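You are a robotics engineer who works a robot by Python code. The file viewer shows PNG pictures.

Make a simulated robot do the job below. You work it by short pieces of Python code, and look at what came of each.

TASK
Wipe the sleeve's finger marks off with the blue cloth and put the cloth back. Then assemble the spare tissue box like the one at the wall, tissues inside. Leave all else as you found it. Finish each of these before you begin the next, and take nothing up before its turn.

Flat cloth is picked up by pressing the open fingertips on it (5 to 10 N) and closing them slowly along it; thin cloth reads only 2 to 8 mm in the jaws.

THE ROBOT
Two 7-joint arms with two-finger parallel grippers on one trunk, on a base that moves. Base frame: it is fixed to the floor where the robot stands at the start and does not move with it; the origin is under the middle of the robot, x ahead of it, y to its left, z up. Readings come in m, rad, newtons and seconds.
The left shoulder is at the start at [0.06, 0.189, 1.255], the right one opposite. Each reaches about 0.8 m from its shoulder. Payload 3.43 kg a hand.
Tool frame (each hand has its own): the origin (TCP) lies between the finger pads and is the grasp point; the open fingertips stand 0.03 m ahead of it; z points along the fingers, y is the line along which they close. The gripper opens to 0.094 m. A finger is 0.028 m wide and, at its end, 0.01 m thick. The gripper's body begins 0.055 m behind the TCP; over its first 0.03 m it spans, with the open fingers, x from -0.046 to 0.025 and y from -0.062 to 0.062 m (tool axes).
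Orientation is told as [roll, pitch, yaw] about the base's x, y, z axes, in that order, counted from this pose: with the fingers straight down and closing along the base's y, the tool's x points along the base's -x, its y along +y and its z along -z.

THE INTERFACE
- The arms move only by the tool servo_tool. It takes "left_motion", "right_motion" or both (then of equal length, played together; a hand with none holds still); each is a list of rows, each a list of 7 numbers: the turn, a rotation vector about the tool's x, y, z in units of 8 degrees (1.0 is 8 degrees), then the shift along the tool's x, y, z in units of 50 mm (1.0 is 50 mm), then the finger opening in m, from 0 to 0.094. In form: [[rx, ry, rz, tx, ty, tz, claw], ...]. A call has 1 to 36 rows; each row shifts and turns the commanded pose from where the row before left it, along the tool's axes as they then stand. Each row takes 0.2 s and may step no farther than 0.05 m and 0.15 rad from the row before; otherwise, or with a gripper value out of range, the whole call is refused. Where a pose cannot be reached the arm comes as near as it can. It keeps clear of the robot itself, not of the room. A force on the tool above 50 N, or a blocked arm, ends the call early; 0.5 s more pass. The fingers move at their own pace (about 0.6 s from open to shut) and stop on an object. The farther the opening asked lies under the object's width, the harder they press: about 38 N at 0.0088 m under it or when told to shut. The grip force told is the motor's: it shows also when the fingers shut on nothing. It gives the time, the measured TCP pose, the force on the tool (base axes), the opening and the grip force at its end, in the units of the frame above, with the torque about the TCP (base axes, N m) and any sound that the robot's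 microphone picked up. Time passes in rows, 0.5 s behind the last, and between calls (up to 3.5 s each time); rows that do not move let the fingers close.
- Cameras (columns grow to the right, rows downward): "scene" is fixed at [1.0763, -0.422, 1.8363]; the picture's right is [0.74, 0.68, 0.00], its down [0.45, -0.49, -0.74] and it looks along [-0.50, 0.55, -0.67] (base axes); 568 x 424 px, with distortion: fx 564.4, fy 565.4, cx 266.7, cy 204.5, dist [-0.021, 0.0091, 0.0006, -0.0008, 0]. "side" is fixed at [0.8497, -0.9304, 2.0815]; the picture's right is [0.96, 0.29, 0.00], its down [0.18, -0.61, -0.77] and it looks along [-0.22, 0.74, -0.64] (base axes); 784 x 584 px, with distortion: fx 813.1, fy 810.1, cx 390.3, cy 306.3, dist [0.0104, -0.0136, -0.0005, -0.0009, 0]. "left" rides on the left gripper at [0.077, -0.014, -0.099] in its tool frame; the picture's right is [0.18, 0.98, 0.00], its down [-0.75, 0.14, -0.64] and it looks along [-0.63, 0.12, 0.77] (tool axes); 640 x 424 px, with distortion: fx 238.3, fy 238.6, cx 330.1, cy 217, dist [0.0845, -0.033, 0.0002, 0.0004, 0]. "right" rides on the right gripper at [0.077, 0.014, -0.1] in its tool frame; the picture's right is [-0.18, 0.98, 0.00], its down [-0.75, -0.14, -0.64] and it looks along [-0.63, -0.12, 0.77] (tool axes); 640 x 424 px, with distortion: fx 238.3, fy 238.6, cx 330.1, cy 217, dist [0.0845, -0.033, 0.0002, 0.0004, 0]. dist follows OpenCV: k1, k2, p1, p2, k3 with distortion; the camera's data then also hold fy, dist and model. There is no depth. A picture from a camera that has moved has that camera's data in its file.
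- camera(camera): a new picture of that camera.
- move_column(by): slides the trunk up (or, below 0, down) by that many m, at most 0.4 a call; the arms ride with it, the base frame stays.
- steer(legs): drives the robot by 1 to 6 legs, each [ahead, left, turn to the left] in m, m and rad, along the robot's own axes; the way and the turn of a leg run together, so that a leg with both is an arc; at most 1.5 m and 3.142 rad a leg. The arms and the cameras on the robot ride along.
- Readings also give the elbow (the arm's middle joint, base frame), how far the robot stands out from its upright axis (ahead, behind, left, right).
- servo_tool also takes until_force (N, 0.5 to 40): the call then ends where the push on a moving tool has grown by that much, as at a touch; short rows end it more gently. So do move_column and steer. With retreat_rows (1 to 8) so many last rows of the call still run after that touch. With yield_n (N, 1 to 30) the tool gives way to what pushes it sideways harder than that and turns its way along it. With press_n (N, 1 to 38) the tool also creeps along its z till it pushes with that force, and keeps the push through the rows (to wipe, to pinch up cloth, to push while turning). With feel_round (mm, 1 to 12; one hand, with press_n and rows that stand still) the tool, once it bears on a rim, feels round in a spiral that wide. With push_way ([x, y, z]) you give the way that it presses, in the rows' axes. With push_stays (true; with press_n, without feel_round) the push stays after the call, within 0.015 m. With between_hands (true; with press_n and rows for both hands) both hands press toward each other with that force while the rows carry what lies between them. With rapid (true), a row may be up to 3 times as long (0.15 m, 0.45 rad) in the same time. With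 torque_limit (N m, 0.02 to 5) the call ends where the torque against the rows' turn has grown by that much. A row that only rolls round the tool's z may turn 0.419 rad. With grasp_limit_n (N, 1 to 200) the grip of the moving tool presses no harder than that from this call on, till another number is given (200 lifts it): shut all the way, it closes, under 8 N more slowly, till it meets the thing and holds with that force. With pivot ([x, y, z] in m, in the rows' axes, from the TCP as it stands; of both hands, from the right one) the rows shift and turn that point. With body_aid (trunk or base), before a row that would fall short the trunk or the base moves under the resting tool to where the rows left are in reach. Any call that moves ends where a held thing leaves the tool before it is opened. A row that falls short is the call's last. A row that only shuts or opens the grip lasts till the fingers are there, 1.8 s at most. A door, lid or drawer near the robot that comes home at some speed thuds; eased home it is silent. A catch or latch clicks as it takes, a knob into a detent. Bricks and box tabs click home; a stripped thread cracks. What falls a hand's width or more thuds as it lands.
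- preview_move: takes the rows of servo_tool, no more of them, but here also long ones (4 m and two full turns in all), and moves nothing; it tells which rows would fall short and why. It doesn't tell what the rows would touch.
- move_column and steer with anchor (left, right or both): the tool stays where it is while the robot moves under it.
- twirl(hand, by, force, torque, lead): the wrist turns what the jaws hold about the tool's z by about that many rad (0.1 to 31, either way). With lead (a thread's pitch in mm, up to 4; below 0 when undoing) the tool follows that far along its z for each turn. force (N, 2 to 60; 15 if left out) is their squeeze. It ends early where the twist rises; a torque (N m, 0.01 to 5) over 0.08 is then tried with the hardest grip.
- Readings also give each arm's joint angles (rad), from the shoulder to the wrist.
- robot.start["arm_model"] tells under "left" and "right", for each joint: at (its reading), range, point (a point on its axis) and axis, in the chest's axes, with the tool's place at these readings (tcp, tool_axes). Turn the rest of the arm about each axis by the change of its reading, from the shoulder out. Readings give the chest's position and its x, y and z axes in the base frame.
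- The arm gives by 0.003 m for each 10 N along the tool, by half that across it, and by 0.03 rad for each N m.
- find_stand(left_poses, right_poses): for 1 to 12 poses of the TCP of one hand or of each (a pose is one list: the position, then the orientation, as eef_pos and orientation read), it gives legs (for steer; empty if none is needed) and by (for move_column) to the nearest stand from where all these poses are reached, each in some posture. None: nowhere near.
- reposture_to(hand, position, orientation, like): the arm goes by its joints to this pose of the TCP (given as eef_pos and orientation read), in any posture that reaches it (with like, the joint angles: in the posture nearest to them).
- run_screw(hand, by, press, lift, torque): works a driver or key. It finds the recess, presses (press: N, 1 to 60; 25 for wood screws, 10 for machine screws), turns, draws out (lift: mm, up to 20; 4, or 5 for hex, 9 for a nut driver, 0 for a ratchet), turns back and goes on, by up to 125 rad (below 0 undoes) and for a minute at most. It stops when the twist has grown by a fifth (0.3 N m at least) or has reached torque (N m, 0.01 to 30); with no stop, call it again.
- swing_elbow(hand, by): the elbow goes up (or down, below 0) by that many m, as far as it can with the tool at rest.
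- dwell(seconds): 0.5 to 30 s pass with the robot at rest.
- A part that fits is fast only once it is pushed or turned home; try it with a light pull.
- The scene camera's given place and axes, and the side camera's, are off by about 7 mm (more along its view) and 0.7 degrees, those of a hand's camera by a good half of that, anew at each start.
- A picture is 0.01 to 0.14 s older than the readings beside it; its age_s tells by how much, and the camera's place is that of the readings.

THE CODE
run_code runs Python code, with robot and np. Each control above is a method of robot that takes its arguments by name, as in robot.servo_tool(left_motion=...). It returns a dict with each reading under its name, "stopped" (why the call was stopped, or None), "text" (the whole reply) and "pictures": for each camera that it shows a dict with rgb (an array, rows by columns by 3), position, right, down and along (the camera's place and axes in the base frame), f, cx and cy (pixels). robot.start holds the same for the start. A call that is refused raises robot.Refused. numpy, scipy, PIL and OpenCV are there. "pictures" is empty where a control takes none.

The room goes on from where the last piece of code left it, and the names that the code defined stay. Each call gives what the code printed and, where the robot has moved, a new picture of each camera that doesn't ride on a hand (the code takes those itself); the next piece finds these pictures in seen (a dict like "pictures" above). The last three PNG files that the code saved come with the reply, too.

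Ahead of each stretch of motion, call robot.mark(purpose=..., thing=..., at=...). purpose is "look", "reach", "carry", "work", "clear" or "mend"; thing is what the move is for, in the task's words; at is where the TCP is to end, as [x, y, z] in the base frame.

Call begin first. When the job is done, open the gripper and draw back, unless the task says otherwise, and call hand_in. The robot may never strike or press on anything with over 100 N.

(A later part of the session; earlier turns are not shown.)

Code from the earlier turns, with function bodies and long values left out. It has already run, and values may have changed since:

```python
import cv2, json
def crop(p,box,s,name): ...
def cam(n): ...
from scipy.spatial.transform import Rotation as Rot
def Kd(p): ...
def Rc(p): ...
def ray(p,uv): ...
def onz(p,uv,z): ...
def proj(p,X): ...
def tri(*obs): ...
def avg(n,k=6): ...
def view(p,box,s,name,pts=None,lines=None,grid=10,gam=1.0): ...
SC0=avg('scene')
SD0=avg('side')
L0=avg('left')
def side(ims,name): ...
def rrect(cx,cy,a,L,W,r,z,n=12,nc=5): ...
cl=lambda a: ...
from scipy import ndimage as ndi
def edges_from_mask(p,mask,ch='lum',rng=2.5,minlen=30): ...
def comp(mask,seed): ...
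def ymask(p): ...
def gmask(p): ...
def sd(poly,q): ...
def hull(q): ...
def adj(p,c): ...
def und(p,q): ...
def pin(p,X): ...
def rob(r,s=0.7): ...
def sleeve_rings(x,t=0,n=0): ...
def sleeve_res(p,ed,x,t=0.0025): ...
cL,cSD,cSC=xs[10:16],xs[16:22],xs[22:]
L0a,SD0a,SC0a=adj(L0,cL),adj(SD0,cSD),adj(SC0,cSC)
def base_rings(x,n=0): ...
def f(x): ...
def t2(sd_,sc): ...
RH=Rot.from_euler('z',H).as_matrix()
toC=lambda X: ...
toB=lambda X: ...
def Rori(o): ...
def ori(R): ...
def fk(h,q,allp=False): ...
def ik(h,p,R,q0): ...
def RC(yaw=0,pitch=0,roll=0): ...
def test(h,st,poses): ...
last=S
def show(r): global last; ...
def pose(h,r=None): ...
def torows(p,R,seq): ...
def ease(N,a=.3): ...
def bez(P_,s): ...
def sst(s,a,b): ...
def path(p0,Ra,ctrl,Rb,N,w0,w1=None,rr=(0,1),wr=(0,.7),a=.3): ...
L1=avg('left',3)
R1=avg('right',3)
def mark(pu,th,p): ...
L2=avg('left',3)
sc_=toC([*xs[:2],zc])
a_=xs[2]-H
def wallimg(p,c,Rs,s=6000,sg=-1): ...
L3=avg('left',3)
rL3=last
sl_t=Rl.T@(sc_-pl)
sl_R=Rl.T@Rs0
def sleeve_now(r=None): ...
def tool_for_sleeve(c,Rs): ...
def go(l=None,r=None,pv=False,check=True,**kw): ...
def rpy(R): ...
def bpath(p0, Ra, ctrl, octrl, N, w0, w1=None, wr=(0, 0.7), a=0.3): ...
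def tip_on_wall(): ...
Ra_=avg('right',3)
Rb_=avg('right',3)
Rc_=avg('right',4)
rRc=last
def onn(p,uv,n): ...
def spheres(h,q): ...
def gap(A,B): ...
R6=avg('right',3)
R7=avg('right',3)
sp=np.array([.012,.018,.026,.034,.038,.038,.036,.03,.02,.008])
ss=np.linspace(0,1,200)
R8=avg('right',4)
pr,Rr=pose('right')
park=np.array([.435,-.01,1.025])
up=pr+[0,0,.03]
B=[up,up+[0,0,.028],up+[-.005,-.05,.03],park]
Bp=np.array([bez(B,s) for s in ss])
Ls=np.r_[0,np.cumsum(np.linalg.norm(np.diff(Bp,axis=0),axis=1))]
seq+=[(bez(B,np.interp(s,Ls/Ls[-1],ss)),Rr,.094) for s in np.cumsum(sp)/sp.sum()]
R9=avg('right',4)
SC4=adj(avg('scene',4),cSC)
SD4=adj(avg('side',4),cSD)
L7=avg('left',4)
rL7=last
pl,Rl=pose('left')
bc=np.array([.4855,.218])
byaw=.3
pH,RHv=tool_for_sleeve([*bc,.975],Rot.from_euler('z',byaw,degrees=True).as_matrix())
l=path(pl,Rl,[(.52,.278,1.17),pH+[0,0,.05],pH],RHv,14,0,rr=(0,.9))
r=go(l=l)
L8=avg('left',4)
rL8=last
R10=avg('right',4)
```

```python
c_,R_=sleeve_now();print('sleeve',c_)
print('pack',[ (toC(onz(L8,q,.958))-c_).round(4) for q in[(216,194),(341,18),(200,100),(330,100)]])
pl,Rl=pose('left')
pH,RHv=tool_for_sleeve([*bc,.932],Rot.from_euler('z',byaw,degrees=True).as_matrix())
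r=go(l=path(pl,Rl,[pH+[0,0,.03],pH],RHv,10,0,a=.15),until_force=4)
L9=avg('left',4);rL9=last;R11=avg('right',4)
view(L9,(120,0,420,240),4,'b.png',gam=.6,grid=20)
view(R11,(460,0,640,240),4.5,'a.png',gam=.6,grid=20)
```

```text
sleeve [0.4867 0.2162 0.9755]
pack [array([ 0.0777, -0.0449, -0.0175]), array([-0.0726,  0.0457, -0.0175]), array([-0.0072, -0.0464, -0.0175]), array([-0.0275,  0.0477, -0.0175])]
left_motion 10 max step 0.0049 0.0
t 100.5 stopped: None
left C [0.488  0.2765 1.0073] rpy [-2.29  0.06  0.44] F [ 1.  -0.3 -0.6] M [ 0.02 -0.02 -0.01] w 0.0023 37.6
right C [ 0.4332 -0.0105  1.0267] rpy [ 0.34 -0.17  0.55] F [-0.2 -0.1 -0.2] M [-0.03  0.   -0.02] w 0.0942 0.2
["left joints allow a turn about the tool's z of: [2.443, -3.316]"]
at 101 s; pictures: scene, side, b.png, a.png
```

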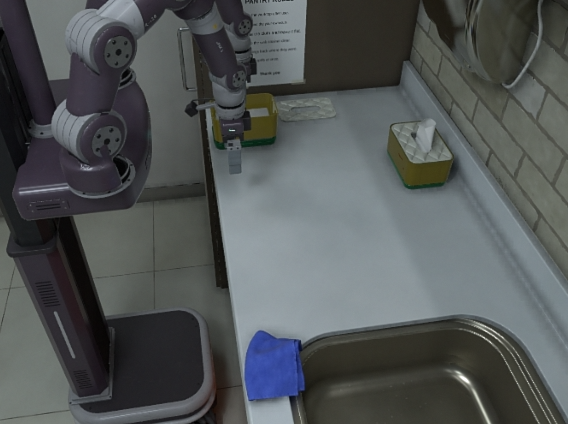

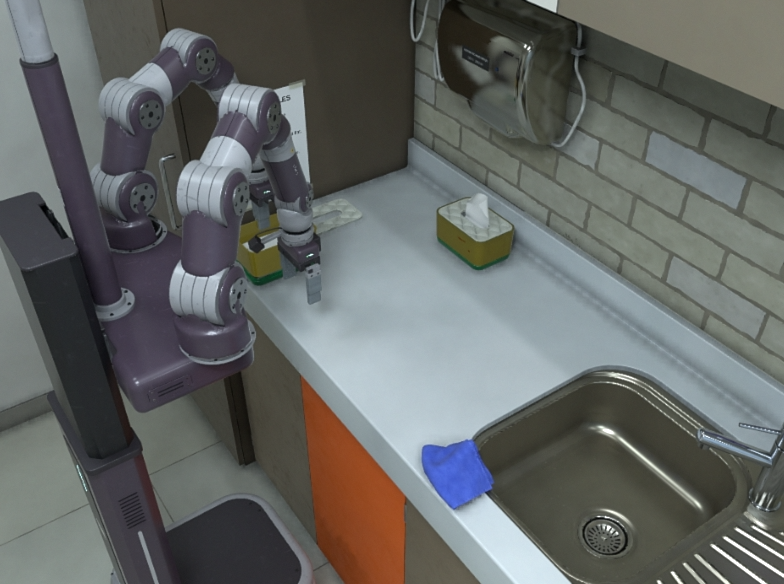

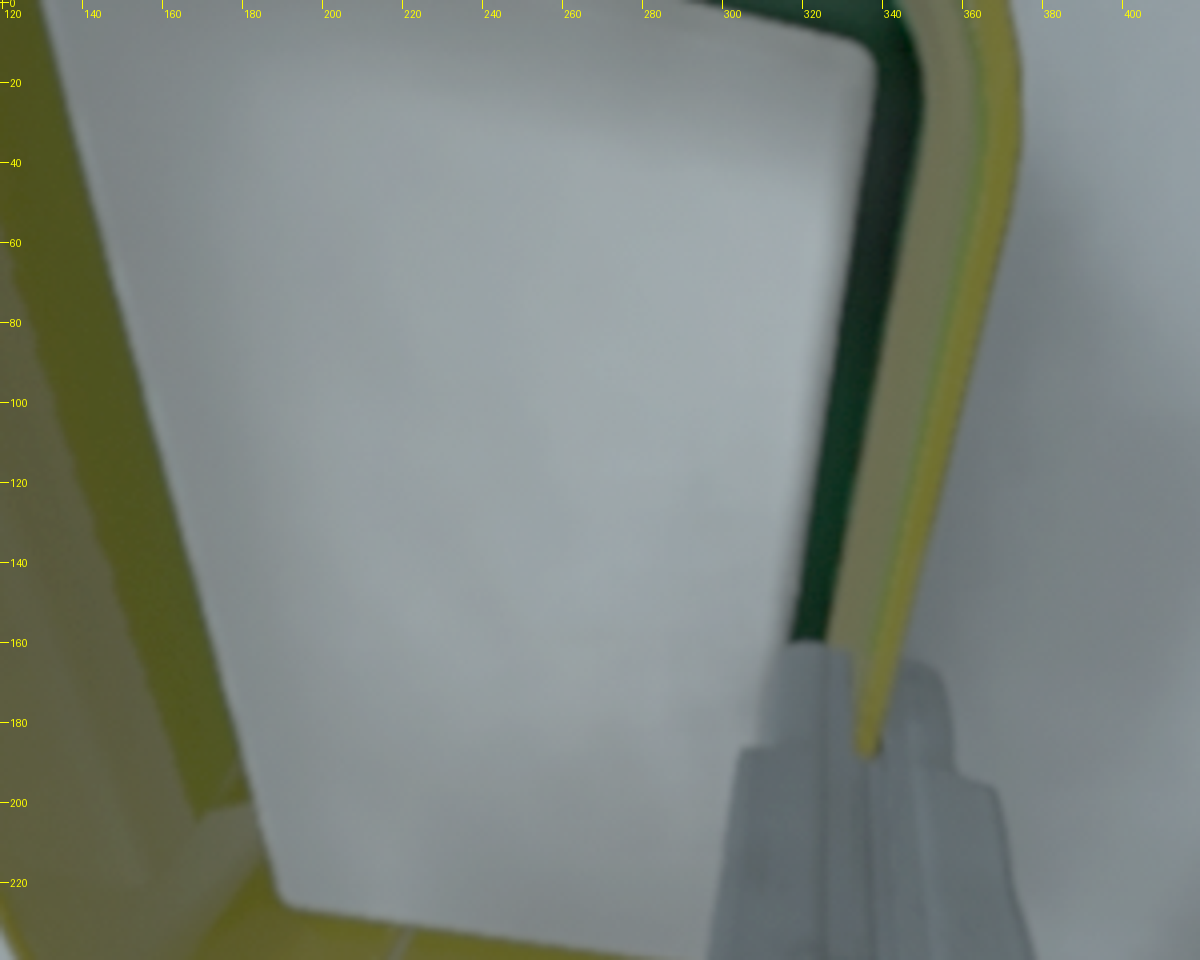

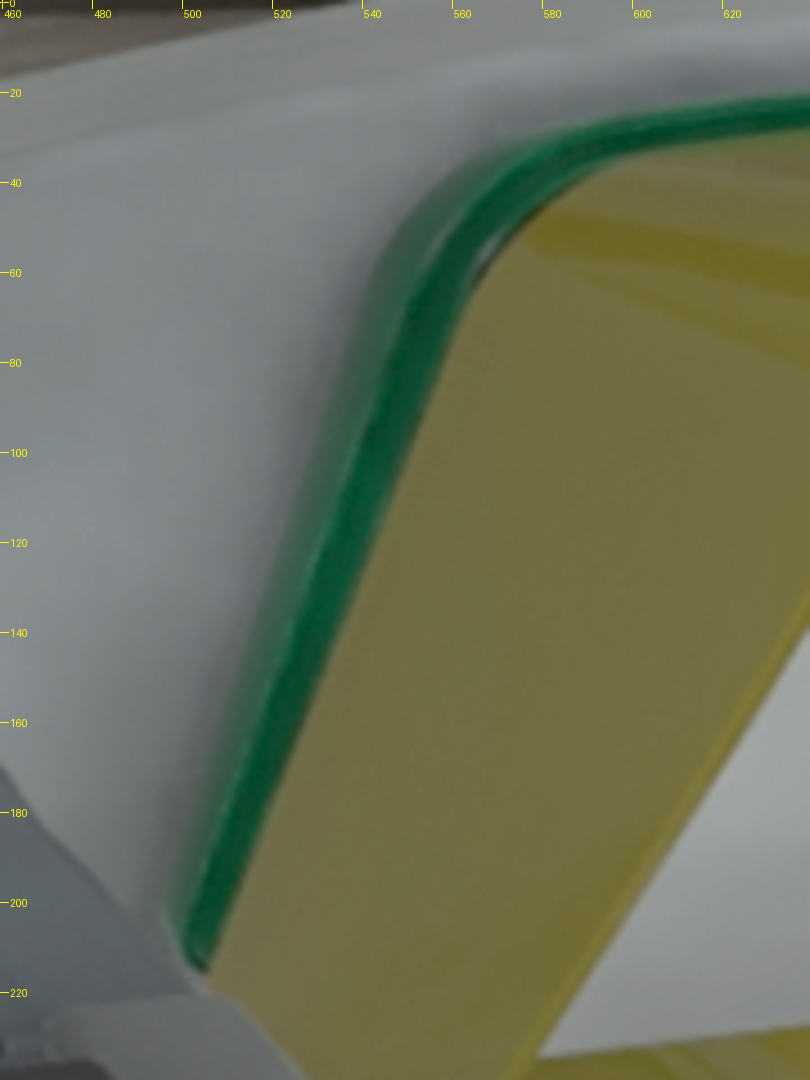

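```python
def edges_rgb(p,mask,rng=2.5,step=3,minlen=40):
    a=p['rgb'].astype(float);out=[]
    cs,h=cv2.findContours(mask.astype(np.uint8),cv2.RETR_LIST,cv2.CHAIN_APPROX_NONE)
    for c in cs:
        c=c[:,0].astype(float)
        if len(c)<minlen: continue
        cs_=ndi.gaussian_filter1d(c,2,axis=0,mode='wrap'); t=np.roll(cs_,-1,0)-np.roll(cs_,1,0); t/=np.linalg.norm(t,axis=1)[:,None]+1e-9
        n=np.c_[t[:,1],-t[:,0]]; s=np.arange(-rng,rng+.01,.25);Q=cs_[:,None]+s[None,:,None]*n[:,None]
        d=np.sqrt(sum(np.gradient(ndi.map_coordinates(a[...,k],[Q[...,1],Q[...,0]],order=3,mode='nearest'),axis=1)**2 for k in range(3)))*4
        w=np.maximum(d-0.6*d.max(1,keepdims=True),0); so=(w*s).sum(1)/(w.sum(1)+1e-9);q=cs_+so[:,None]*n
        ok=(q[:,0]>3)&(q[:,1]>3)&(q[:,0]<a.shape[1]-4)&(q[:,1]<a.shape[0]-4)&(d.max(1)>12)
        out.append(q[ok][::step])
    return np.concatenate(out) if out else np.zeros((0,2))
def camC(p): return toC(p['position']),RH.T@Rc(p)
def cadj(c,x): return c[0]+c[1]@x[:3],c[1]@Rot.from_rotvec(x[3:]).as_matrix()
def pinC(c,f,X): Y=(X-c[0])@c[1];return Y[:,:2]/np.maximum(Y[:,2:],.02)*f
def Rz(a): return Rot.from_euler('z',a).as_matrix()
def srings(d,t=0):
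    L,W_,r,Hh,tp=d[:5];return [rrect(0,0,0,L-2*t-2*tp,W_-2*t-2*tp,r-t-tp,0,0,7),rrect(0,0,0,L-2*t,W_-2*t,r-t,Hh,0,7)]
def trings(d):
    L,W_,r,hs,hl,ib,il=d;return [rrect(0,0,0,L-2*ib,W_-2*ib,r-ib,.001,0,7),rrect(0,0,0,L,W_,r,hs,0,7),rrect(0,0,0,L-2*il,W_-2*il,r-il,hl,0,7)]
def sres(c,f,q,pos,R,d):
    o=sd(hull(pinC(c,f,np.concatenate(srings(d))@R.T+pos)),q)
    h=np.minimum(*[sd(pinC(c,f,g@R.T+pos),q) for g in srings(d,d[5])]);return np.minimum(o,-h)
def tres(c,f,q,pos,R,d): return sd(hull(pinC(c,f,np.concatenate(trings(d))@R.T+pos)),q)
IM=[('L',L0,'o',1),('L',L1,'o',1),('L',L2,'o',1),('L',L3,rL3,1),('L',L7,rL7,0),('L',L8,rL8,0),('SD',SD0,'o',1),('SC',SC0,'o',1),
    ('R',R1,'o',0),('R',Ra_,None,1),('R',Rb_,None,1),('R',Rc_,rRc,0),('R',R6,None,1),('R',R7,None,1),('R',R8,None,1),('R',R10,rL8,1),('R',R11,rL9,1)]
def raw(p,p0): q=dict(p0);q['rgb']=p['rgb'];return q
IM+=[('SD',raw(SD4,SD0),rL7,0),('SC',raw(SC4,SC0),rL7,0)]
def ym2(p):
    a=p['rgb'].astype(float);m=(a[...,0]+a[...,1])/2;return (m-a[...,2]>np.maximum(6,.22*m))&(a[...,0]>.8*a[...,1])
OB=[]
for k,p,sp_,tr in IM:
    OB.append(dict(k=k,c=camC(p),f=p['f'],sp=sp_,qs=und(p,edges_rgb(p,ym2(p),step=5)) if sp_ is not None else None,qt=und(p,edges_rgb(p,gmask(p),step=5)) if tr else None))
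ci={'L':0,'R':1,'SD':2,'SC':3}
def unpack(x): return dict(cam=x[:24].reshape(4,6),zc=x[24],sd=x[25:31],so=x[31:34],sh=x[34:40],tp=x[40:43],td=x[43:50],eb=x[50:54],pn=x[54:].reshape(-1,6))
def inhand(u,r):
    p,R=pose('left',r);return p+R@(sl_t+u['sh'][:3]),R@Rot.from_rotvec(u['sh'][3:]).as_matrix()@sl_R
def resid(x,only=None):
    u=unpack(x);out=[]
    for i,o in enumerate(OB):
        if only is not None and i!=only:continue
        c=cadj(o['c'],u['cam'][ci[o['k']]]+(u['pn'][i] if len(o['k'])==1 else 0));eb=u['eb'][ci[o['k']]]*100
        a=b=np.zeros(0)
        if o['qs'] is not None:
            pos,R=(np.r_[u['so'][:2],u['zc']],Rz(u['so'][2])) if o['sp']=='o' else inhand(u,o['sp'])
            a=sres(c,o['f'],o['qs'],pos,R,u['sd'])-eb
        if o['qt'] is not None:b=tres(c,o['f'],o['qt'],np.r_[u['tp'][:2],u['zc']],Rz(u['tp'][2]),u['td'])-eb
        out.append((a,b))
    return out
X0=np.r_[np.zeros(24),.903,.1796,.1193,.023,.0705,.0022,.0024,sc_[0],sc_[1],a_,np.zeros(6),.4855,.218,.005,.174,.113,.02,.015,.021,.004,.003,np.zeros(4),np.zeros(6*len(OB))]
SG=np.r_[np.repeat([.0025,.005,.0025,.005,.006,.009,.006,.009],3),.004,.01,.01,.01,.01,.002,.0004,.02,.02,.1,np.repeat([.004,.02],3),.02,.02,.1,.01,.01,.005,.005,.005,.004,.001,[.003]*4,np.tile(np.repeat([.0003,.0012],3),len(OB))]
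X=X0.copy()
for i,(p0,pa) in enumerate([(SD0,SD0a),(SC0,SC0a)]):
    c0,c1=camC(p0),camC(pa);X[12+6*i:18+6*i]=np.r_[c0[1].T@(c1[0]-c0[0]),Rot.from_matrix(c0[1].T@c1[1]).as_rotvec()]
flat=lambda rs:np.concatenate([np.r_[a,b] for a,b in rs])
import time
def solve(X,gates):
    for gate in gates:
        rs=resid(X);r0=flat(rs);w=np.maximum(0,1-(r0/gate)**2)/1.0;J=np.zeros((len(r0),len(X)));off=np.r_[0,np.cumsum([len(a)+len(b) for a,b in rs])]
        for j in range(len(X)):
            Y=X.copy();Y[j]+=2e-5
            if j<54:J[:,j]=(flat(resid(Y))-r0)/2e-5
            else:i=(j-54)//6;J[off[i]:off[i+1],j]=(flat(resid(Y,i))-r0[off[i]:off[i+1]])/2e-5
        A=np.r_[J*w[:,None],np.diag(1/SG)];b=np.r_[r0*w,(X-X0)/SG];X=X-np.linalg.lstsq(A,b,rcond=None)[0]
    return X,np.sqrt(np.diag(np.linalg.inv(A.T@A)))
t0_=time.time();X,sig=solve(X,[8,5,3,2,1.5,1.5]);print(time.time()-t0_)
U=unpack(X)
for k,v in U.items():
    if k!='pn':print(k,v,'+-',unpack(sig)[k] if k!='cam' else '')
for o,(a,b) in zip(OB,resid(X)):print(o['k'],[(int((abs(v)<1.5).sum()),len(v),round(float(np.std(v[abs(v)<1.5])),2)) for v in(a,b) if len(v)])
c2,R2_=inhand(U,last);print('sleeve now',c2,Rot.from_matrix(R2_).as_euler('xyz',degrees=True),'tray',U['tp'][:2],np.degrees(U['tp'][2]))
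```

```text
12.315200805664062
cam [[-0.0025 -0.0003  0.0032  0.0015  0.0089  0.0035]
 [ 0.001   0.0031 -0.0027 -0.0038 -0.0023 -0.0025]
 [ 0.0011  0.0014  0.0008 -0.0024  0.0041  0.0051]
 [ 0.0011  0.0055 -0.0046 -0.0022  0.0032  0.0086]] +- 
zc 0.9024138152496052 +- 0.000517265007584001
sd [0.1802 0.1198 0.0225 0.0703 0.0024 0.0026] +- [0.0004 0.0003 0.0003 0.0002 0.0001 0.0002]
so [0.6344 0.0311 0.4497] +- [0.0004 0.0004 0.0022]
sh [-0.0033 -0.0022  0.002   0.0032  0.0021 -0.0028] +- [0.0004 0.0003 0.0005 0.0018 0.0017 0.002 ]
tp [0.4864 0.2173 0.0073] +- [0.0004 0.0003 0.0025]
td [0.1743 0.1162 0.0224 0.0148 0.0199 0.0028 0.0042] +- [0.0004 0.0004 0.0005 0.0006 0.0008 0.0003 0.0008]
eb [ 0.0022  0.0024 -0.0005 -0.0001] +- [0.0009 0.0015 0.001  0.001 ]
L [(109, 142, 0.26), (41, 63, 0.15)]
L [(110, 142, 0.29), (43, 64, 0.22)]
L [(174, 289, 0.2), (63, 114, 0.42)]
L [(155, 288, 0.23), (53, 92, 0.4)]
L [(167, 248, 0.3)]
L [(179, 246, 0.25)]
SD [(60, 305, 0.21), (34, 62, 0.32)]
SC [(57, 114, 0.29), (32, 48, 0.22)]
R [(48, 225, 0.44)]
R [(32, 46, 0.31)]
R [(45, 126, 0.4)]
R [(69, 156, 0.33)]
R [(10, 67, 0.52)]
R [(23, 79, 0.25)]
R [(43, 43, 0.21)]
R [(64, 175, 0.29), (34, 65, 0.49)]
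R [(83, 214, 0.31), (31, 77, 0.34)]
SD [(40, 258, 0.47)]
SC [(33, 119, 0.39)]
sleeve now [0.489  0.2166 0.9309] [-0.5833  0.183   0.4578] tray [0.4864 0.2173] 0.42054385552022366
at 101 s; pictures: none, as the robot has not moved
```

```python
def cal(p,k):
    c=cadj(camC(p),U['cam'][ci[k]]);q=dict(p);q['position']=toB(c[0]);q['right'],q['down'],q['along']=(RH@c[1]).T;return q
zc=U['zc'];tpos=np.r_[U['tp'][:2],zc];tR=Rz(U['tp'][2])
def dense(g,n=6): g=cl(g);return np.concatenate([np.linspace(a,b,n) for a,b in zip(g,g[1:])])
tl=[toB(dense(g)@tR.T+tpos) for g in trings(U['td'])[1:]]
sl_=[toB(dense(srings(U['sd'])[0])@R2_.T+c2)]
a=view(cal(R10,'R'),(480,0,640,230),4.5,'a.png',gam=.55,grid=20,lines=tl)
b=view(cal(R11,'R'),(480,0,640,230),4.5,'a.png',gam=.55,grid=20,lines=sl_);side([a,b],'a.png')
a=view(cal(R7,'R'),(180,0,440,90),5,'b.png',gam=.55,grid=20,lines=tl)
a=view(cal(L0,'L'),(290,0,470,110),6,'c.png',gam=.55,grid=20,lines=tl)
b=view(cal(L9,'L'),(280,0,380,110),6,'c.png',gam=.4,grid=20,lines=tl);side([a,b],'c.png')
```

```text
at 101 s; pictures: a.png, b.png, c.png
```

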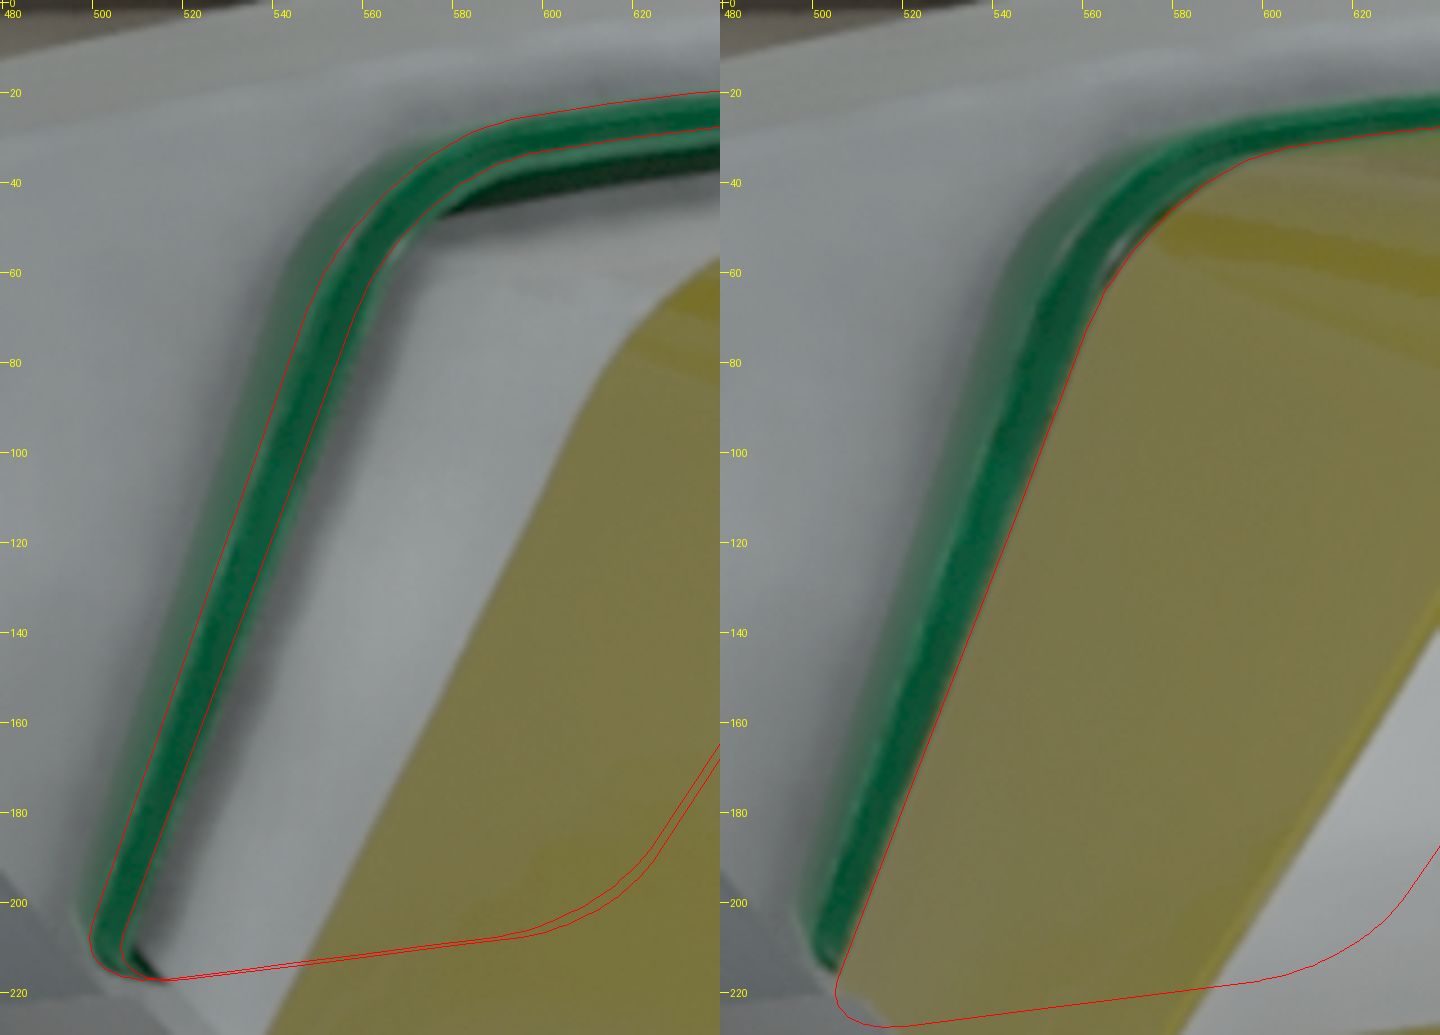

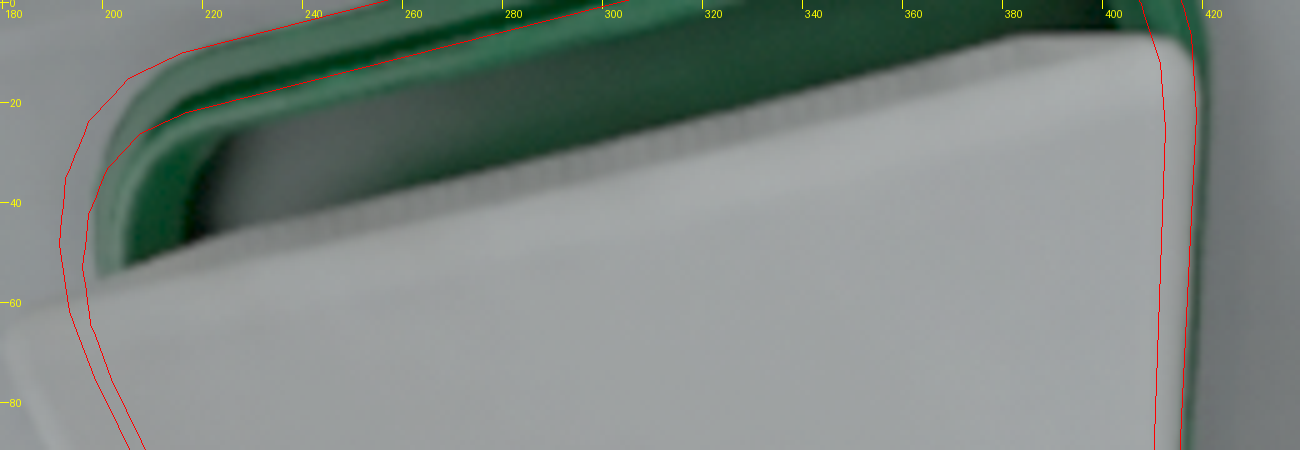

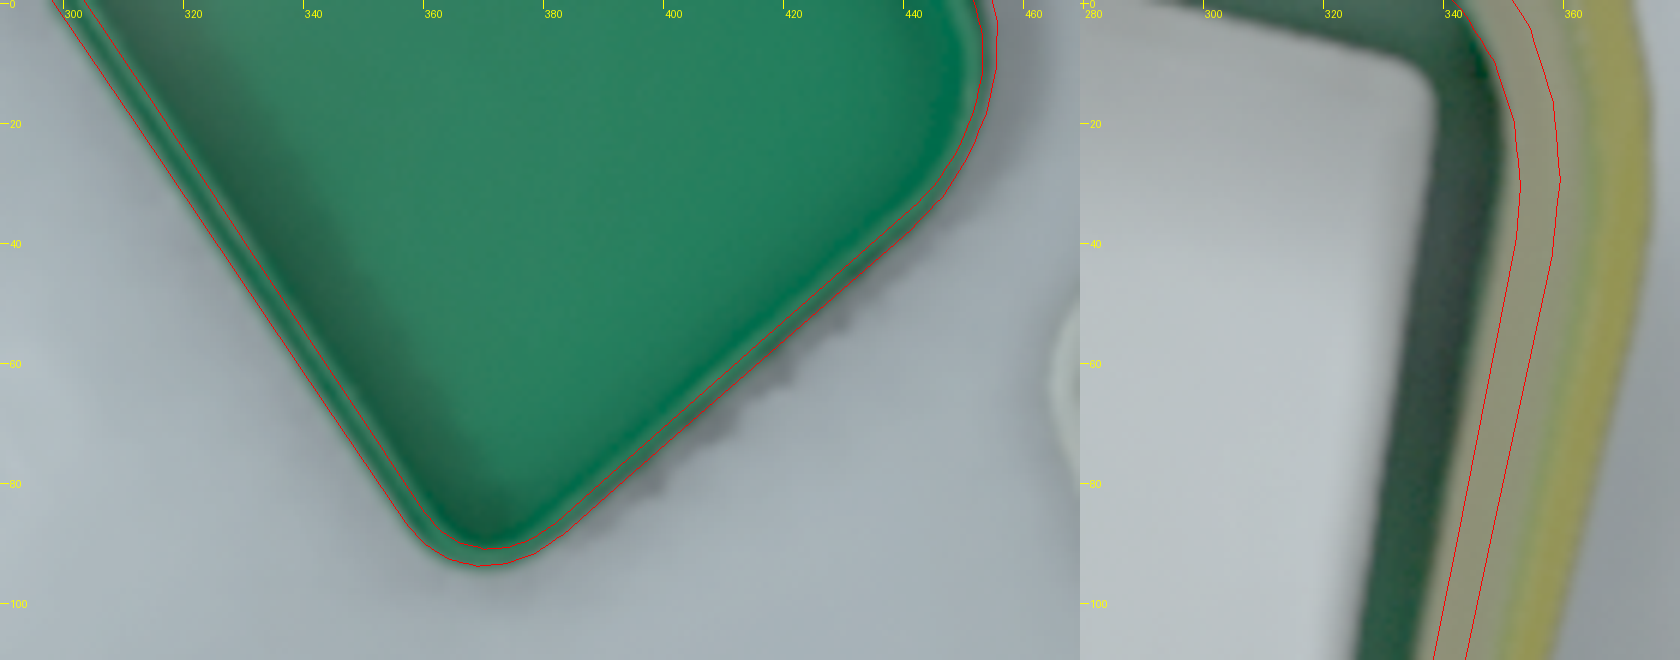

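```python
R7c=cal(R7,'R');L9c=cal(L9,'L');L8c=cal(L8,'L');R11c=cal(R11,'R');R9c=cal(R9,'R')
for z in(.956,.959):
    print(z,'R7 pack',[toC(onz(R7c,q,z))[:2] for q in[(195,100),(415,80),(300,33)]])
    print('  L9 pack',[toC(onz(L9c,q,z))[:2] for q in[(156,100),(326,100),(310,5),(240,232)]])
    print('  L8 pack',[toC(onz(L8c,q,z))[:2] for q in[(199.5,100),(330,100),(310,2),(250,199.5)]])
print('R7 tray',[toC(onz(R7c,q,.916))[:2] for q in[(198.7,48),(421,22),(240,4.5)]])
print('R9 pack edge',[toC(onz(R9c,q,.957))[:2] for q in[(622,69),(580,152),(538,234)]])
view(L8,(290,0,380,170),6,'a.png',gam=.35,grid=10)
```

```text
0.956 R7 pack [array([0.4267, 0.1717]), array([0.4358, 0.2644]), array([0.4126, 0.2221])]
  L9 pack [array([0.4685, 0.1667]), array([0.4474, 0.2612]), array([0.4107, 0.2469]), array([0.5642, 0.2084])]
  L8 pack [array([0.4809, 0.1698]), array([0.4607, 0.2634]), array([0.4125, 0.242 ]), array([0.5646, 0.2036])]
0.959 R7 pack [array([0.4262, 0.1733]), array([0.435 , 0.2636]), array([0.4125, 0.2224])]
  L9 pack [array([0.4673, 0.1686]), array([0.4467, 0.2612]), array([0.4107, 0.2472]), array([0.5611, 0.2095])]
  L8 pack [array([0.4799, 0.1712]), array([0.4599, 0.2634]), array([0.4125, 0.2423]), array([0.5623, 0.2045])]
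R7 tray [array([0.4114, 0.1648]), array([0.4215, 0.2763]), array([0.3996, 0.1927])]
R9 pack edge [array([0.418 , 0.1756]), array([0.4735, 0.1748]), array([0.5606, 0.1757])]
at 101 s; pictures: a.png
```

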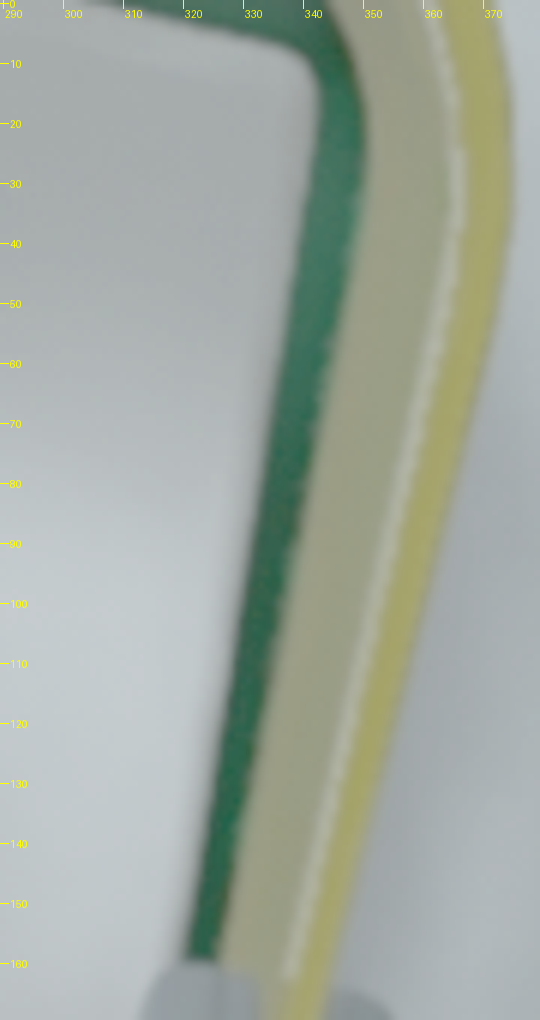

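```python
def ridge(p,pts,rng=3):
    g=p['rgb'].astype(float)@[.45,.3,.25];pts=np.array(pts,float);out=[]
    for a,b in zip(pts,pts[1:]):
        d=b-a;n=np.array([d[1],-d[0]])/np.linalg.norm(d)
        for s in np.linspace(0,1,max(2,int(np.linalg.norm(d)/6)),endpoint=False):
            t=np.arange(-rng,rng+.01,.2);Q=a+d*s+t[:,None]*n;v=ndi.map_coordinates(g,[Q[:,1],Q[:,0]],order=3,mode='nearest');k=v.argmax()
            if 0<k<len(t)-1:out.append(Q[k])
    return np.array(out)
def edge(p,pts,rng=2.5,sp=6):
    a_=p['rgb'].astype(float);pts=np.array(pts,float);out=[];co=[ndi.spline_filter(a_[...,k]) for k in range(3)]
    for a,b in zip(pts,pts[1:]):
        d=b-a;n=np.array([d[1],-d[0]])/np.linalg.norm(d)
        for s in np.linspace(0,1,max(2,int(np.linalg.norm(d)/sp)),endpoint=False):
            t=np.arange(-rng,rng+.01,.2);Q=a+d*s+t[:,None]*n
            v=np.sqrt(sum(np.gradient(ndi.map_coordinates(c,[Q[:,1],Q[:,0]],order=3,mode='nearest',prefilter=False))**2 for c in co));w=np.maximum(v-.6*v.max(),0)
            out.append((Q*w[:,None]).sum(0)/w.sum())
    return np.array(out)
class BA:
    def __init__(s): s.x0=[];s.sg=[];s.x=[];s.ix={};s.ob=[]
    def var(s,n,x0,sg,init=None):
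        if n in s.ix:return
        x0=np.atleast_1d(x0).astype(float);s.ix[n]=np.arange(len(s.x0),len(s.x0)+len(x0));s.x0=np.r_[s.x0,x0];s.sg=np.r_[s.sg,np.broadcast_to(sg,x0.shape)];s.x=np.r_[s.x,x0 if init is None else init]
    def __getitem__(s,n): return s.x[s.ix[n]]
    def add(s,name,deps,f,w=1): s.ob.append((name,deps,f,w))
    def solve(s,gates):
        for gate in gates:
            N=np.diag(1/s.sg**2);b=(s.x-s.x0)/s.sg**2
            for nm,deps,f,wt in s.ob:
                a=[s[d].copy() for d in deps];r=f(*a);w=np.maximum(0,1-(r/gate)**2)*wt;J=[]
                for v in a:
                    for j in range(len(v)):v[j]+=2e-5;J.append((f(*a)-r)/2e-5*w);v[j]-=2e-5
                J=np.array(J);ii=np.concatenate([s.ix[d] for d in deps]);N[np.ix_(ii,ii)]+=J@J.T;b[ii]+=J@(r*w)
            s.x=s.x-np.linalg.solve(N,b)
        s.C=np.linalg.inv(N)
    def rep(s):
        print([(nm,int((abs(r)<1.5).sum()),len(r),round(float(np.sqrt(np.mean(r[abs(r)<1.5]**2))),2)) for nm,r in[(nm,f(*[s[d] for d in deps])) for nm,deps,f,w in s.ob]])
B=BA()
for k,sg in[('L',(.0025,.005)),('R',(.0025,.005)),('SD',(.006,.009)),('SC',(.006,.009))]:B.var(k,np.zeros(6),np.repeat(sg,3),U['cam'][ci[k]]*(1 if len(k)==2 else .5))
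B.var('zc',.903,.003);B.var('sd',X0[25:31],SG[25:31],U['sd']);B.var('so',X0[31:34],SG[31:34],U['so']);B.var('sh',np.zeros(6),[.004,.001,.004,.01,.02,.005],U['sh']*.5)
B.var('tp',[.4864,.218,.006],[.02,.02,.1]);B.var('td',[.175,.114,.02,.014,.021,.004,.003],[.01,.01,.003,.005,.005,.004,.001]);B.var('pk',[.486,.217,.005,.150,.0925,.958],[.01,.01,.05,.003,.0005,.003]);B.var('none',np.zeros(6),1e-6)
def pn(i): B.var(i,np.zeros(6),np.repeat([.0012,.003],3));return i
def tcp_of(p,k):  # approximate TCP from camera
    c=camC(p);return c[0]+c[1]@[0,0,.127]
def padj(pos,R,piv,x): Q=Rot.from_rotvec(x[3:]).as_matrix();return piv+x[:3]+Q@(pos-piv),Q@R
def mkcam(p,k):
    c0=camC(p);pv=tcp_of(p,k)
    return lambda cx,px:padj(*cadj(c0,cx),pv,px)
def add_so(n,k,p,pid):
    q=und(p,edges_rgb(p,ym2(p),step=5));cm=mkcam(p,k);f=p['f']
    B.add(n+'s',[k,pn(pid),'zc','so','sd'],lambda cx,px,z,so,d:sres(cm(cx,px),f,q,np.r_[so[:2],z],Rz(so[2]),d))
def inh(r,sh,lx):
    p,R=pose('left',r);return padj(p+R@(sl_t+sh[:3]),R@Rot.from_rotvec(sh[3:]).as_matrix()@sl_R,p,lx)
def add_sh(n,k,p,pid,r,lid):
    q=und(p,edges_rgb(p,ym2(p),step=5));cm=mkcam(p,k);f=p['f']
    if pid==lid:B.add(n+'h',[k,pn(pid),'sh','sd'],lambda cx,px,sh,d:sres(cm(cx,px),f,q,*inh(r,sh,px),d))
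    else:B.add(n+'h',[k,pn(pid),pn(lid),'sh','sd'],lambda cx,px,lx,sh,d:sres(cm(cx,px),f,q,*inh(r,sh,lx),d))
def add_t(n,k,p,pid,pts=None,ring=None,w=1):
    q=und(p,edges_rgb(p,gmask(p),step=5) if pts is None else pts);cm=mkcam(p,k);f=p['f']
    def fn(cx,px,z,tp,d):
        if ring is None:return tres(cm(cx,px),f,q,np.r_[tp[:2],z],Rz(tp[2]),d)
        L,W_,r,hs,hl,ib,il=d;i,h={'lipc':(il+.0008,hl),'lipi':(il+.0018,hl),'lipo':(il,hl),'shc':(.0012,hs),'sho':(0,hs)}[ring]
        return sd(pinC(cm(cx,px),f,rrect(*tp,L-2*i,W_-2*i,r-i,z[0]+h,0,9)),q)
    B.add(n+'t'+(ring or ''),[k,pn(pid),'zc','tp','td'],fn,w)
def add_p(n,k,p,pid,pts,ins=0):
    q=und(p,pts);cm=mkcam(p,k);f=p['f']
    B.add(n+'p',[k,pn(pid),'pk'],lambda cx,px,x:sd(pinC(cm(cx,px),f,rrect(*x[:3],x[3]-2*ins,x[4]-2*ins,.002,x[5],0,2)),q))
for n,k,p,pid in[('L0','L',L0,'l0'),('L1','L',L1,'l1'),('L2','L',L2,'l2'),('SD0','SD',SD0,'none'),('SC0','SC',SC0,'none')]:add_so(n,k,p,pid);add_t(n,k,p,pid,w=.7)
add_so('R1','R',R1,'r1')
add_sh('L3','L',L3,'l3',rL3,'l3');add_t('L3','L',L3,'l3',w=.5)
add_t('L3','L',L3,'l3',ridge(L3,[(638,37.5),(600,68.5),(540,117),(480,163.5),(470,172),(465.5,184),(469,192),(510,226)]),'lipc');add_t('L3','L',L3,'l3',ridge(L3,[(638,19),(580,69),(520,119),(480,151.5)]),'shc')
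add_t('Ra','R',Ra_,'ra',ridge(Ra_,[(250,42),(255,48),(265,49),(300,40),(334,31.3)],2),'lipc');add_t('Ra','R',Ra_,'ra',ridge(Ra_,[(268,56.3),(300,48.2),(336,39)],2),'shc');add_t('Ra','R',Ra_,'ra',w=.5)
add_sh('L7','L',L7,'l7',rL7,'l7');add_sh('SD4','SD',raw(SD4,SD0),'none',rL7,'l7');add_sh('SC4','SC',raw(SC4,SC0),'none',rL7,'l7')
add_t('R6','R',R6,'r6',edge(R6,[(218.6,45),(219,34),(223,22),(230,14),(240,10),(275,1.5)]),'sho');add_t('R6','R',R6,'r6',edge(R6,[(404,1),(405,5)]),'sho')
add_t('R7','R',R7,'r7',edge(R7,[(198.7,52),(198.5,38),(202,25),(210,15),(222,9),(250,2)]),'sho');add_t('R7','R',R7,'r7',edge(R7,[(419.5,3),(421.3,20),(420.5,50),(417.5,120)],1.5),'sho')
add_t('R8','R',R8,'r8',w=.7);add_t('R8','R',R8,'r8',ridge(R8,[(612,3),(600,11),(593,23),(578.5,63),(561,107),(535,172)],2),'lipc')
add_t('R10','R',R10,'r9',w=.7);add_t('R10','R',R10,'r9',edge(R10,[(565,64),(553,99),(531,154),(511,205)],2),'lipi');add_t('R10','R',R10,'r9',ridge(R10,[(637,28.8),(600,35),(587,39),(578,45)],2),'lipc');add_t('R10','R',R10,'r9',ridge(R10,[(552,61),(538,97),(518,152),(502,195)],2),'shc')
add_sh('R10','R',R10,'r9',rL8,'l8');add_sh('R11','R',R11,'r9',rL9,'l9');add_sh('L8','L',L8,'l8',rL8,'l8')
add_p('L8','L',L8,'l8',np.r_[edge(L8,[(341,25),(330,100),(320,157)]),edge(L8,[(222,195),(298,207)]),edge(L8,[(186,20),(215,188)]),edge(L8,[(310,2),(335,7)])])
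add_p('L9','L',L9,'l9',np.r_[edge(L9,[(338,22),(326,100),(317,158)]),edge(L9,[(195,226.5),(280,238.5)]),edge(L9,[(131,5),(156,100),(188,218)]),edge(L9,[(300,2),(332,9)])])
add_p('R9','R',R9,'r9',ridge(R9,[(621,71),(580,152),(538,234)],4),.001)
SD5=avg('side',4);SC5=avg('scene',4);add_sh('SD5','SD',SD5,'none',rL9,'l9');add_sh('SC5','SC',SC5,'none',rL9,'l9')
B.solve([10,7,5,3,2,2,1.5,1.5]);B.rep()
for k in B.ix:print(k,B[k])
c2,R2_=inh(rL9,B['sh'],B['l9']);print('sleeve now',c2,Rot.from_matrix(R2_).as_euler('xyz',degrees=True),'tray',B['tp'][:2],np.degrees(B['tp'][2]))
```

```text
[('L0s', 113, 142, 0.37), ('L0t', 41, 63, 0.31), ('L1s', 113, 142, 0.38), ('L1t', 43, 64, 0.27), ('L2s', 174, 289, 0.2), ('L2t', 62, 114, 0.52), ('SD0s', 60, 305, 0.25), ('SD0t', 33, 62, 0.31), ('SC0s', 57, 114, 0.3), ('SC0t', 32, 48, 0.31), ('R1s', 48, 225, 0.41), ('L3h', 149, 288, 0.52), ('L3t', 51, 92, 0.39), ('L3tlipc', 46, 46, 0.12), ('L3tshc', 33, 33, 0.15), ('Ratlipc', 14, 14, 0.12), ('Ratshc', 11, 11, 0.2), ('Rat', 32, 46, 0.49), ('L7h', 168, 248, 0.46), ('SD4h', 40, 258, 0.48), ('SC4h', 33, 119, 0.37), ('R6tsho', 14, 14, 0.16), ('R6tsho', 2, 2, 0.1), ('R7tsho', 12, 12, 0.23), ('R7tsho', 17, 18, 0.38), ('R8t', 43, 43, 0.38), ('R8tlipc', 27, 27, 0.45), ('R10t', 33, 65, 0.51), ('R10tlipi', 24, 24, 0.34), ('R10tlipc', 10, 10, 0.38), ('R10tshc', 9, 9, 0.34), ('R10h', 64, 175, 0.33), ('R11h', 83, 214, 0.32), ('L8h', 173, 246, 0.6), ('L8p', 64, 65, 0.44), ('L9p', 77, 77, 0.21), ('R9p', 10, 10, 0.57), ('SD5h', 23, 272, 0.74), ('SC5h', 30, 132, 0.71)]
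L [-0.0006 -0.0008  0.0026  0.0008  0.006   0.0023]
R [-0.0003  0.0021 -0.0019 -0.0037  0.0012  0.0003]
SD [ 0.0013  0.0021 -0.0007 -0.0025  0.004   0.007 ]
SC [ 0.0012  0.0058 -0.0059 -0.0024  0.0033  0.0103]
zc [0.9012]
sd [0.1805 0.1206 0.0226 0.0702 0.0025 0.0024]
so [0.6347 0.0316 0.45  ]
sh [-0.0027 -0.0013  0.0023  0.0013  0.0018 -0.0016]
tp [0.4861 0.2181 0.0091]
td [0.1746 0.1149 0.0213 0.0135 0.0206 0.0027 0.0041]
pk [0.4848 0.2179 0.0146 0.1489 0.0913 0.9611]
none [-0. -0. -0.  0.  0. -0.]
l0 [-0.0012  0.001   0.0001 -0.0006  0.0007  0.0009]
l1 [-0.0008 -0.      0.     -0.0018  0.0014  0.001 ]
l2 [ 0.0016  0.     -0.0002  0.0037  0.0032 -0.0001]
r1 [-0.0008 -0.      0.0002  0.0006 -0.0008 -0.0003]
l3 [ 0.0008  0.0006 -0.0001 -0.0025 -0.001   0.001 ]
ra [-0.0004 -0.0006 -0.0004 -0.001   0.0003  0.0009]
l7 [ 0.0014 -0.0006 -0.0001  0.0006 -0.0012  0.0008]
r6 [-0.     -0.0001  0.0001 -0.      0.0001  0.    ]
r7 [-0.     -0.0012  0.0008 -0.0006  0.0005  0.0004]
r8 [ 0.0006  0.0005  0.0001  0.0007 -0.0001 -0.0006]
r9 [-0.0004  0.0011 -0.0006  0.0004  0.0004  0.0003]
l8 [-0.0011 -0.0006  0.0009  0.0002  0.0013 -0.0002]
l9 [ 0.0003  0.0003 -0.0008  0.0009 -0.001  -0.0013]
sleeve now [0.4887 0.2179 0.9298] [-0.4255  0.1083  0.3129] tray [0.4861 0.2181] 0.5194136828122891
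at 101 s; pictures: none, as the robot has not moved
```

```python
pl,Rl=pose('left')
sl_t=Rl.T@(c2-pl);sl_R=Rl.T@R2_
tc_=B['tp'][:2];tRz=Rz(B['tp'][2])
seq=[(*tool_for_sleeve([*tc_,z],tRz),0) for z in np.arange(.9275,.910,-.0015)]
mark('carry','sleeve',tool_for_sleeve([*tc_,.915],tRz)[0])
r=go(l=seq,until_force=5);c_,R_=sleeve_now();print(c_,Rot.from_matrix(R_).as_euler('xyz',degrees=True))
L10=avg('left',3);rL10=last;R12=avg('right',3)
side([view(R12,(460,0,640,240),4,'a.png',gam=.6,grid=20),view(L10,(160,0,420,240),4,'a.png',gam=.6,grid=20)],'a.png')
```

```text
left_motion 12 max step 0.0035 0.008
t 102.4 stopped: stopped in row 7 (left hand): the force on the tool changed by as much as was asked; the commanded pose now lies on the row's line, as far along as the tool got
left C [0.4853 0.2754 0.9993] rpy [-1.78 -0.06  0.49] F [0.1 0.3 0.1] M [ 0.02 -0.02  0.01] w 0.0023 37.9
right C [ 0.4332 -0.0106  1.0267] rpy [ 0.34 -0.17  0.55] F [-0.1  0.  -0.3] M [0.02 0.03 0.  ] w 0.0942 0.1
["left joints allow a turn about the tool's z of: [2.618, -3.316]", "stopped in row 7 (left hand): the force on the tool changed by as much as was asked; the commanded pose now lies on the row's line, as far along as the tool got"]
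[0.4863 0.2174 0.9213] [ 0.0904 -0.0051  0.3707]
at 102 s; pictures: scene, side, a.png
```

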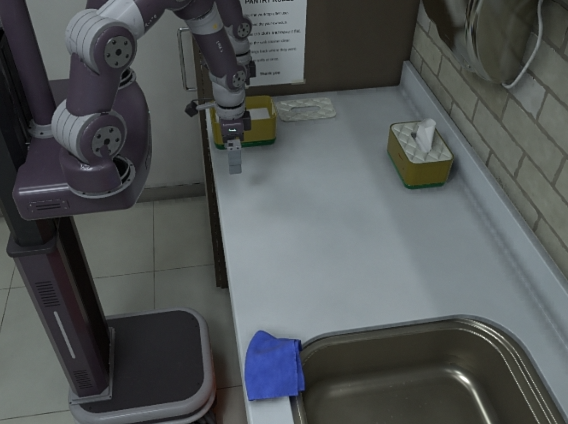

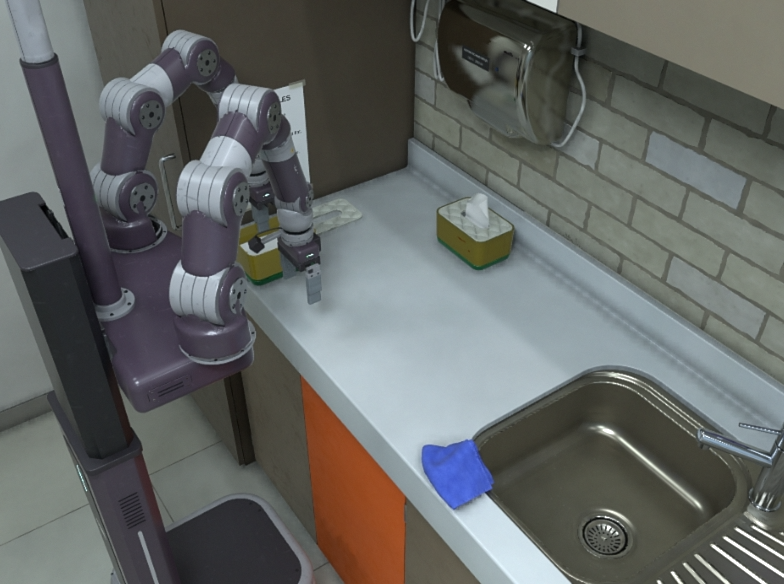

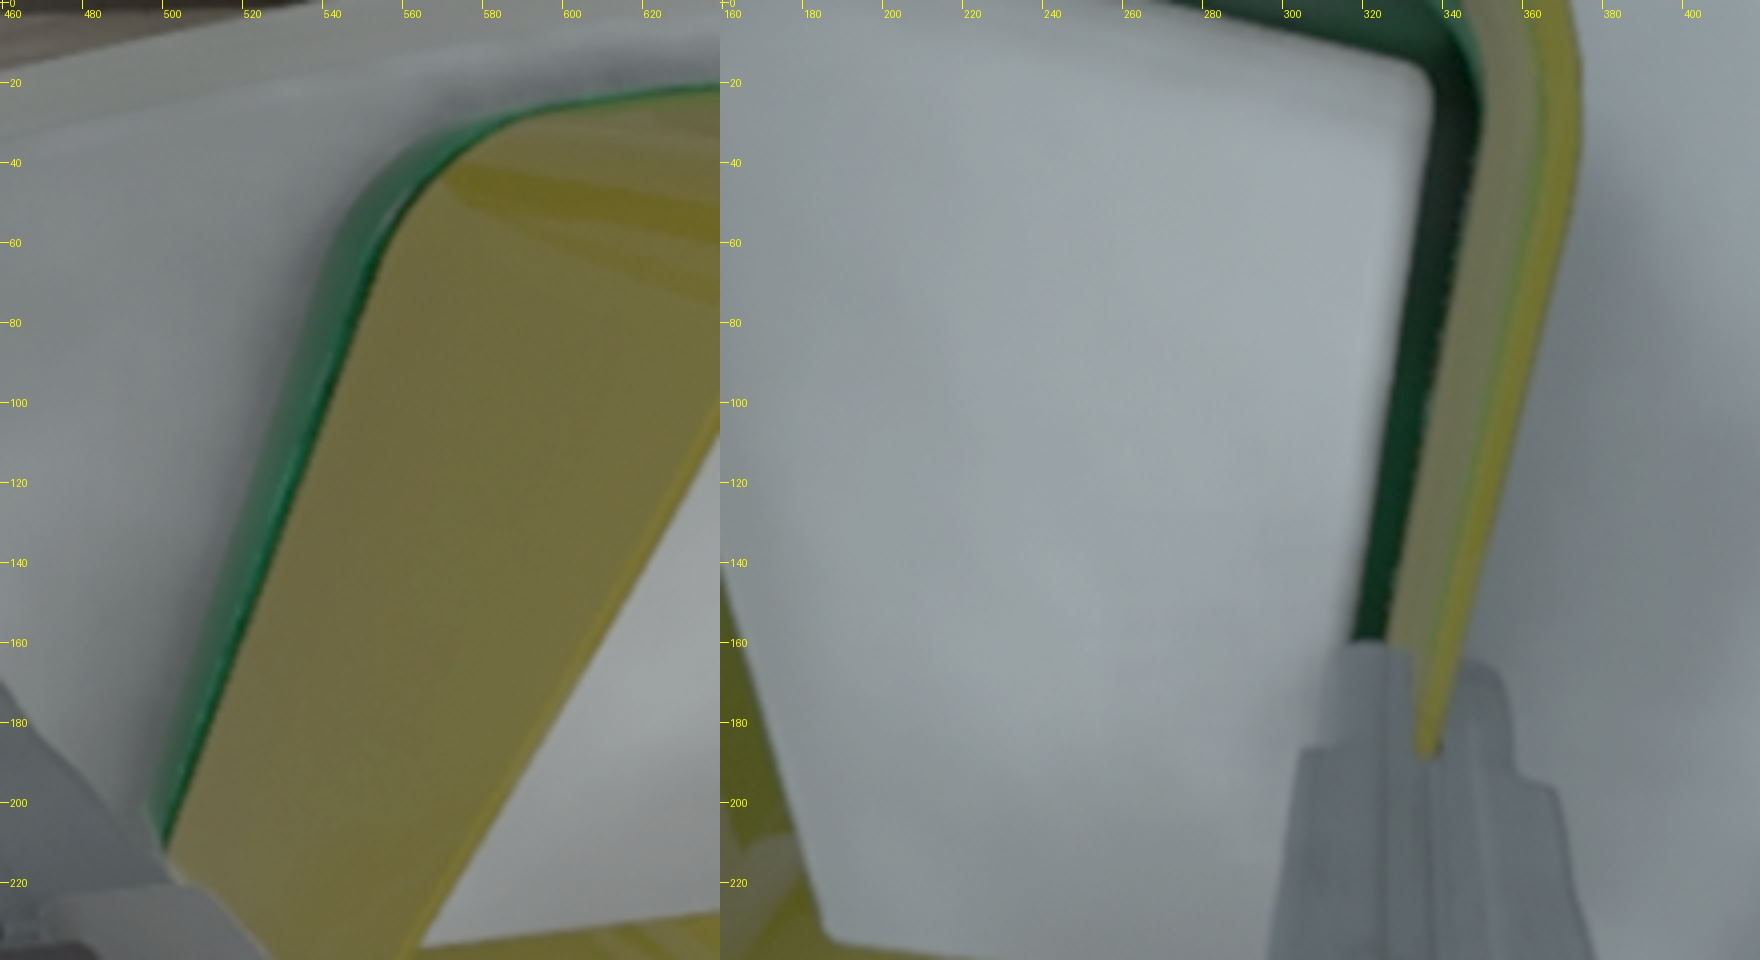

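```python
mark('work','sleeve onto the base',tool_for_sleeve([*tc_,.915],tRz)[0])
rows=[[0,0,0,0,.0006/.05,0,0]]+[[0]*7]*5
r=robot.servo_tool(left_motion=rows,press_n=12);show(r);c_,R_=sleeve_now();print(c_,Rot.from_matrix(R_).as_euler('xyz',degrees=True))
L11=avg('left',3);rL11=last;R13=avg('right',3)
side([view(R13,(460,0,640,240),4,'a.png',gam=.6,grid=20),view(L11,(160,0,420,240),4,'a.png',gam=.6,grid=20)],'a.png')
```

```text
t 103.8 stopped: None
left C [0.4853 0.2756 0.9993] rpy [-1.78 -0.06  0.49] F [ 0.   0.1 10.2] M [-0.1   0.04 -0.06] w 0.0023 38.0
right C [ 0.4336 -0.0107  1.0269] rpy [ 0.34 -0.17  0.55] F [-0.2 -0.3  0.2] M [-0.02  0.05  0.  ] w 0.0942 0.0
["left joints allow a turn about the tool's z of: [2.618, -3.316]"]
[0.4862 0.2176 0.9213] [ 0.0904 -0.0051  0.3707]
at 104 s; pictures: scene, side, a.png
```

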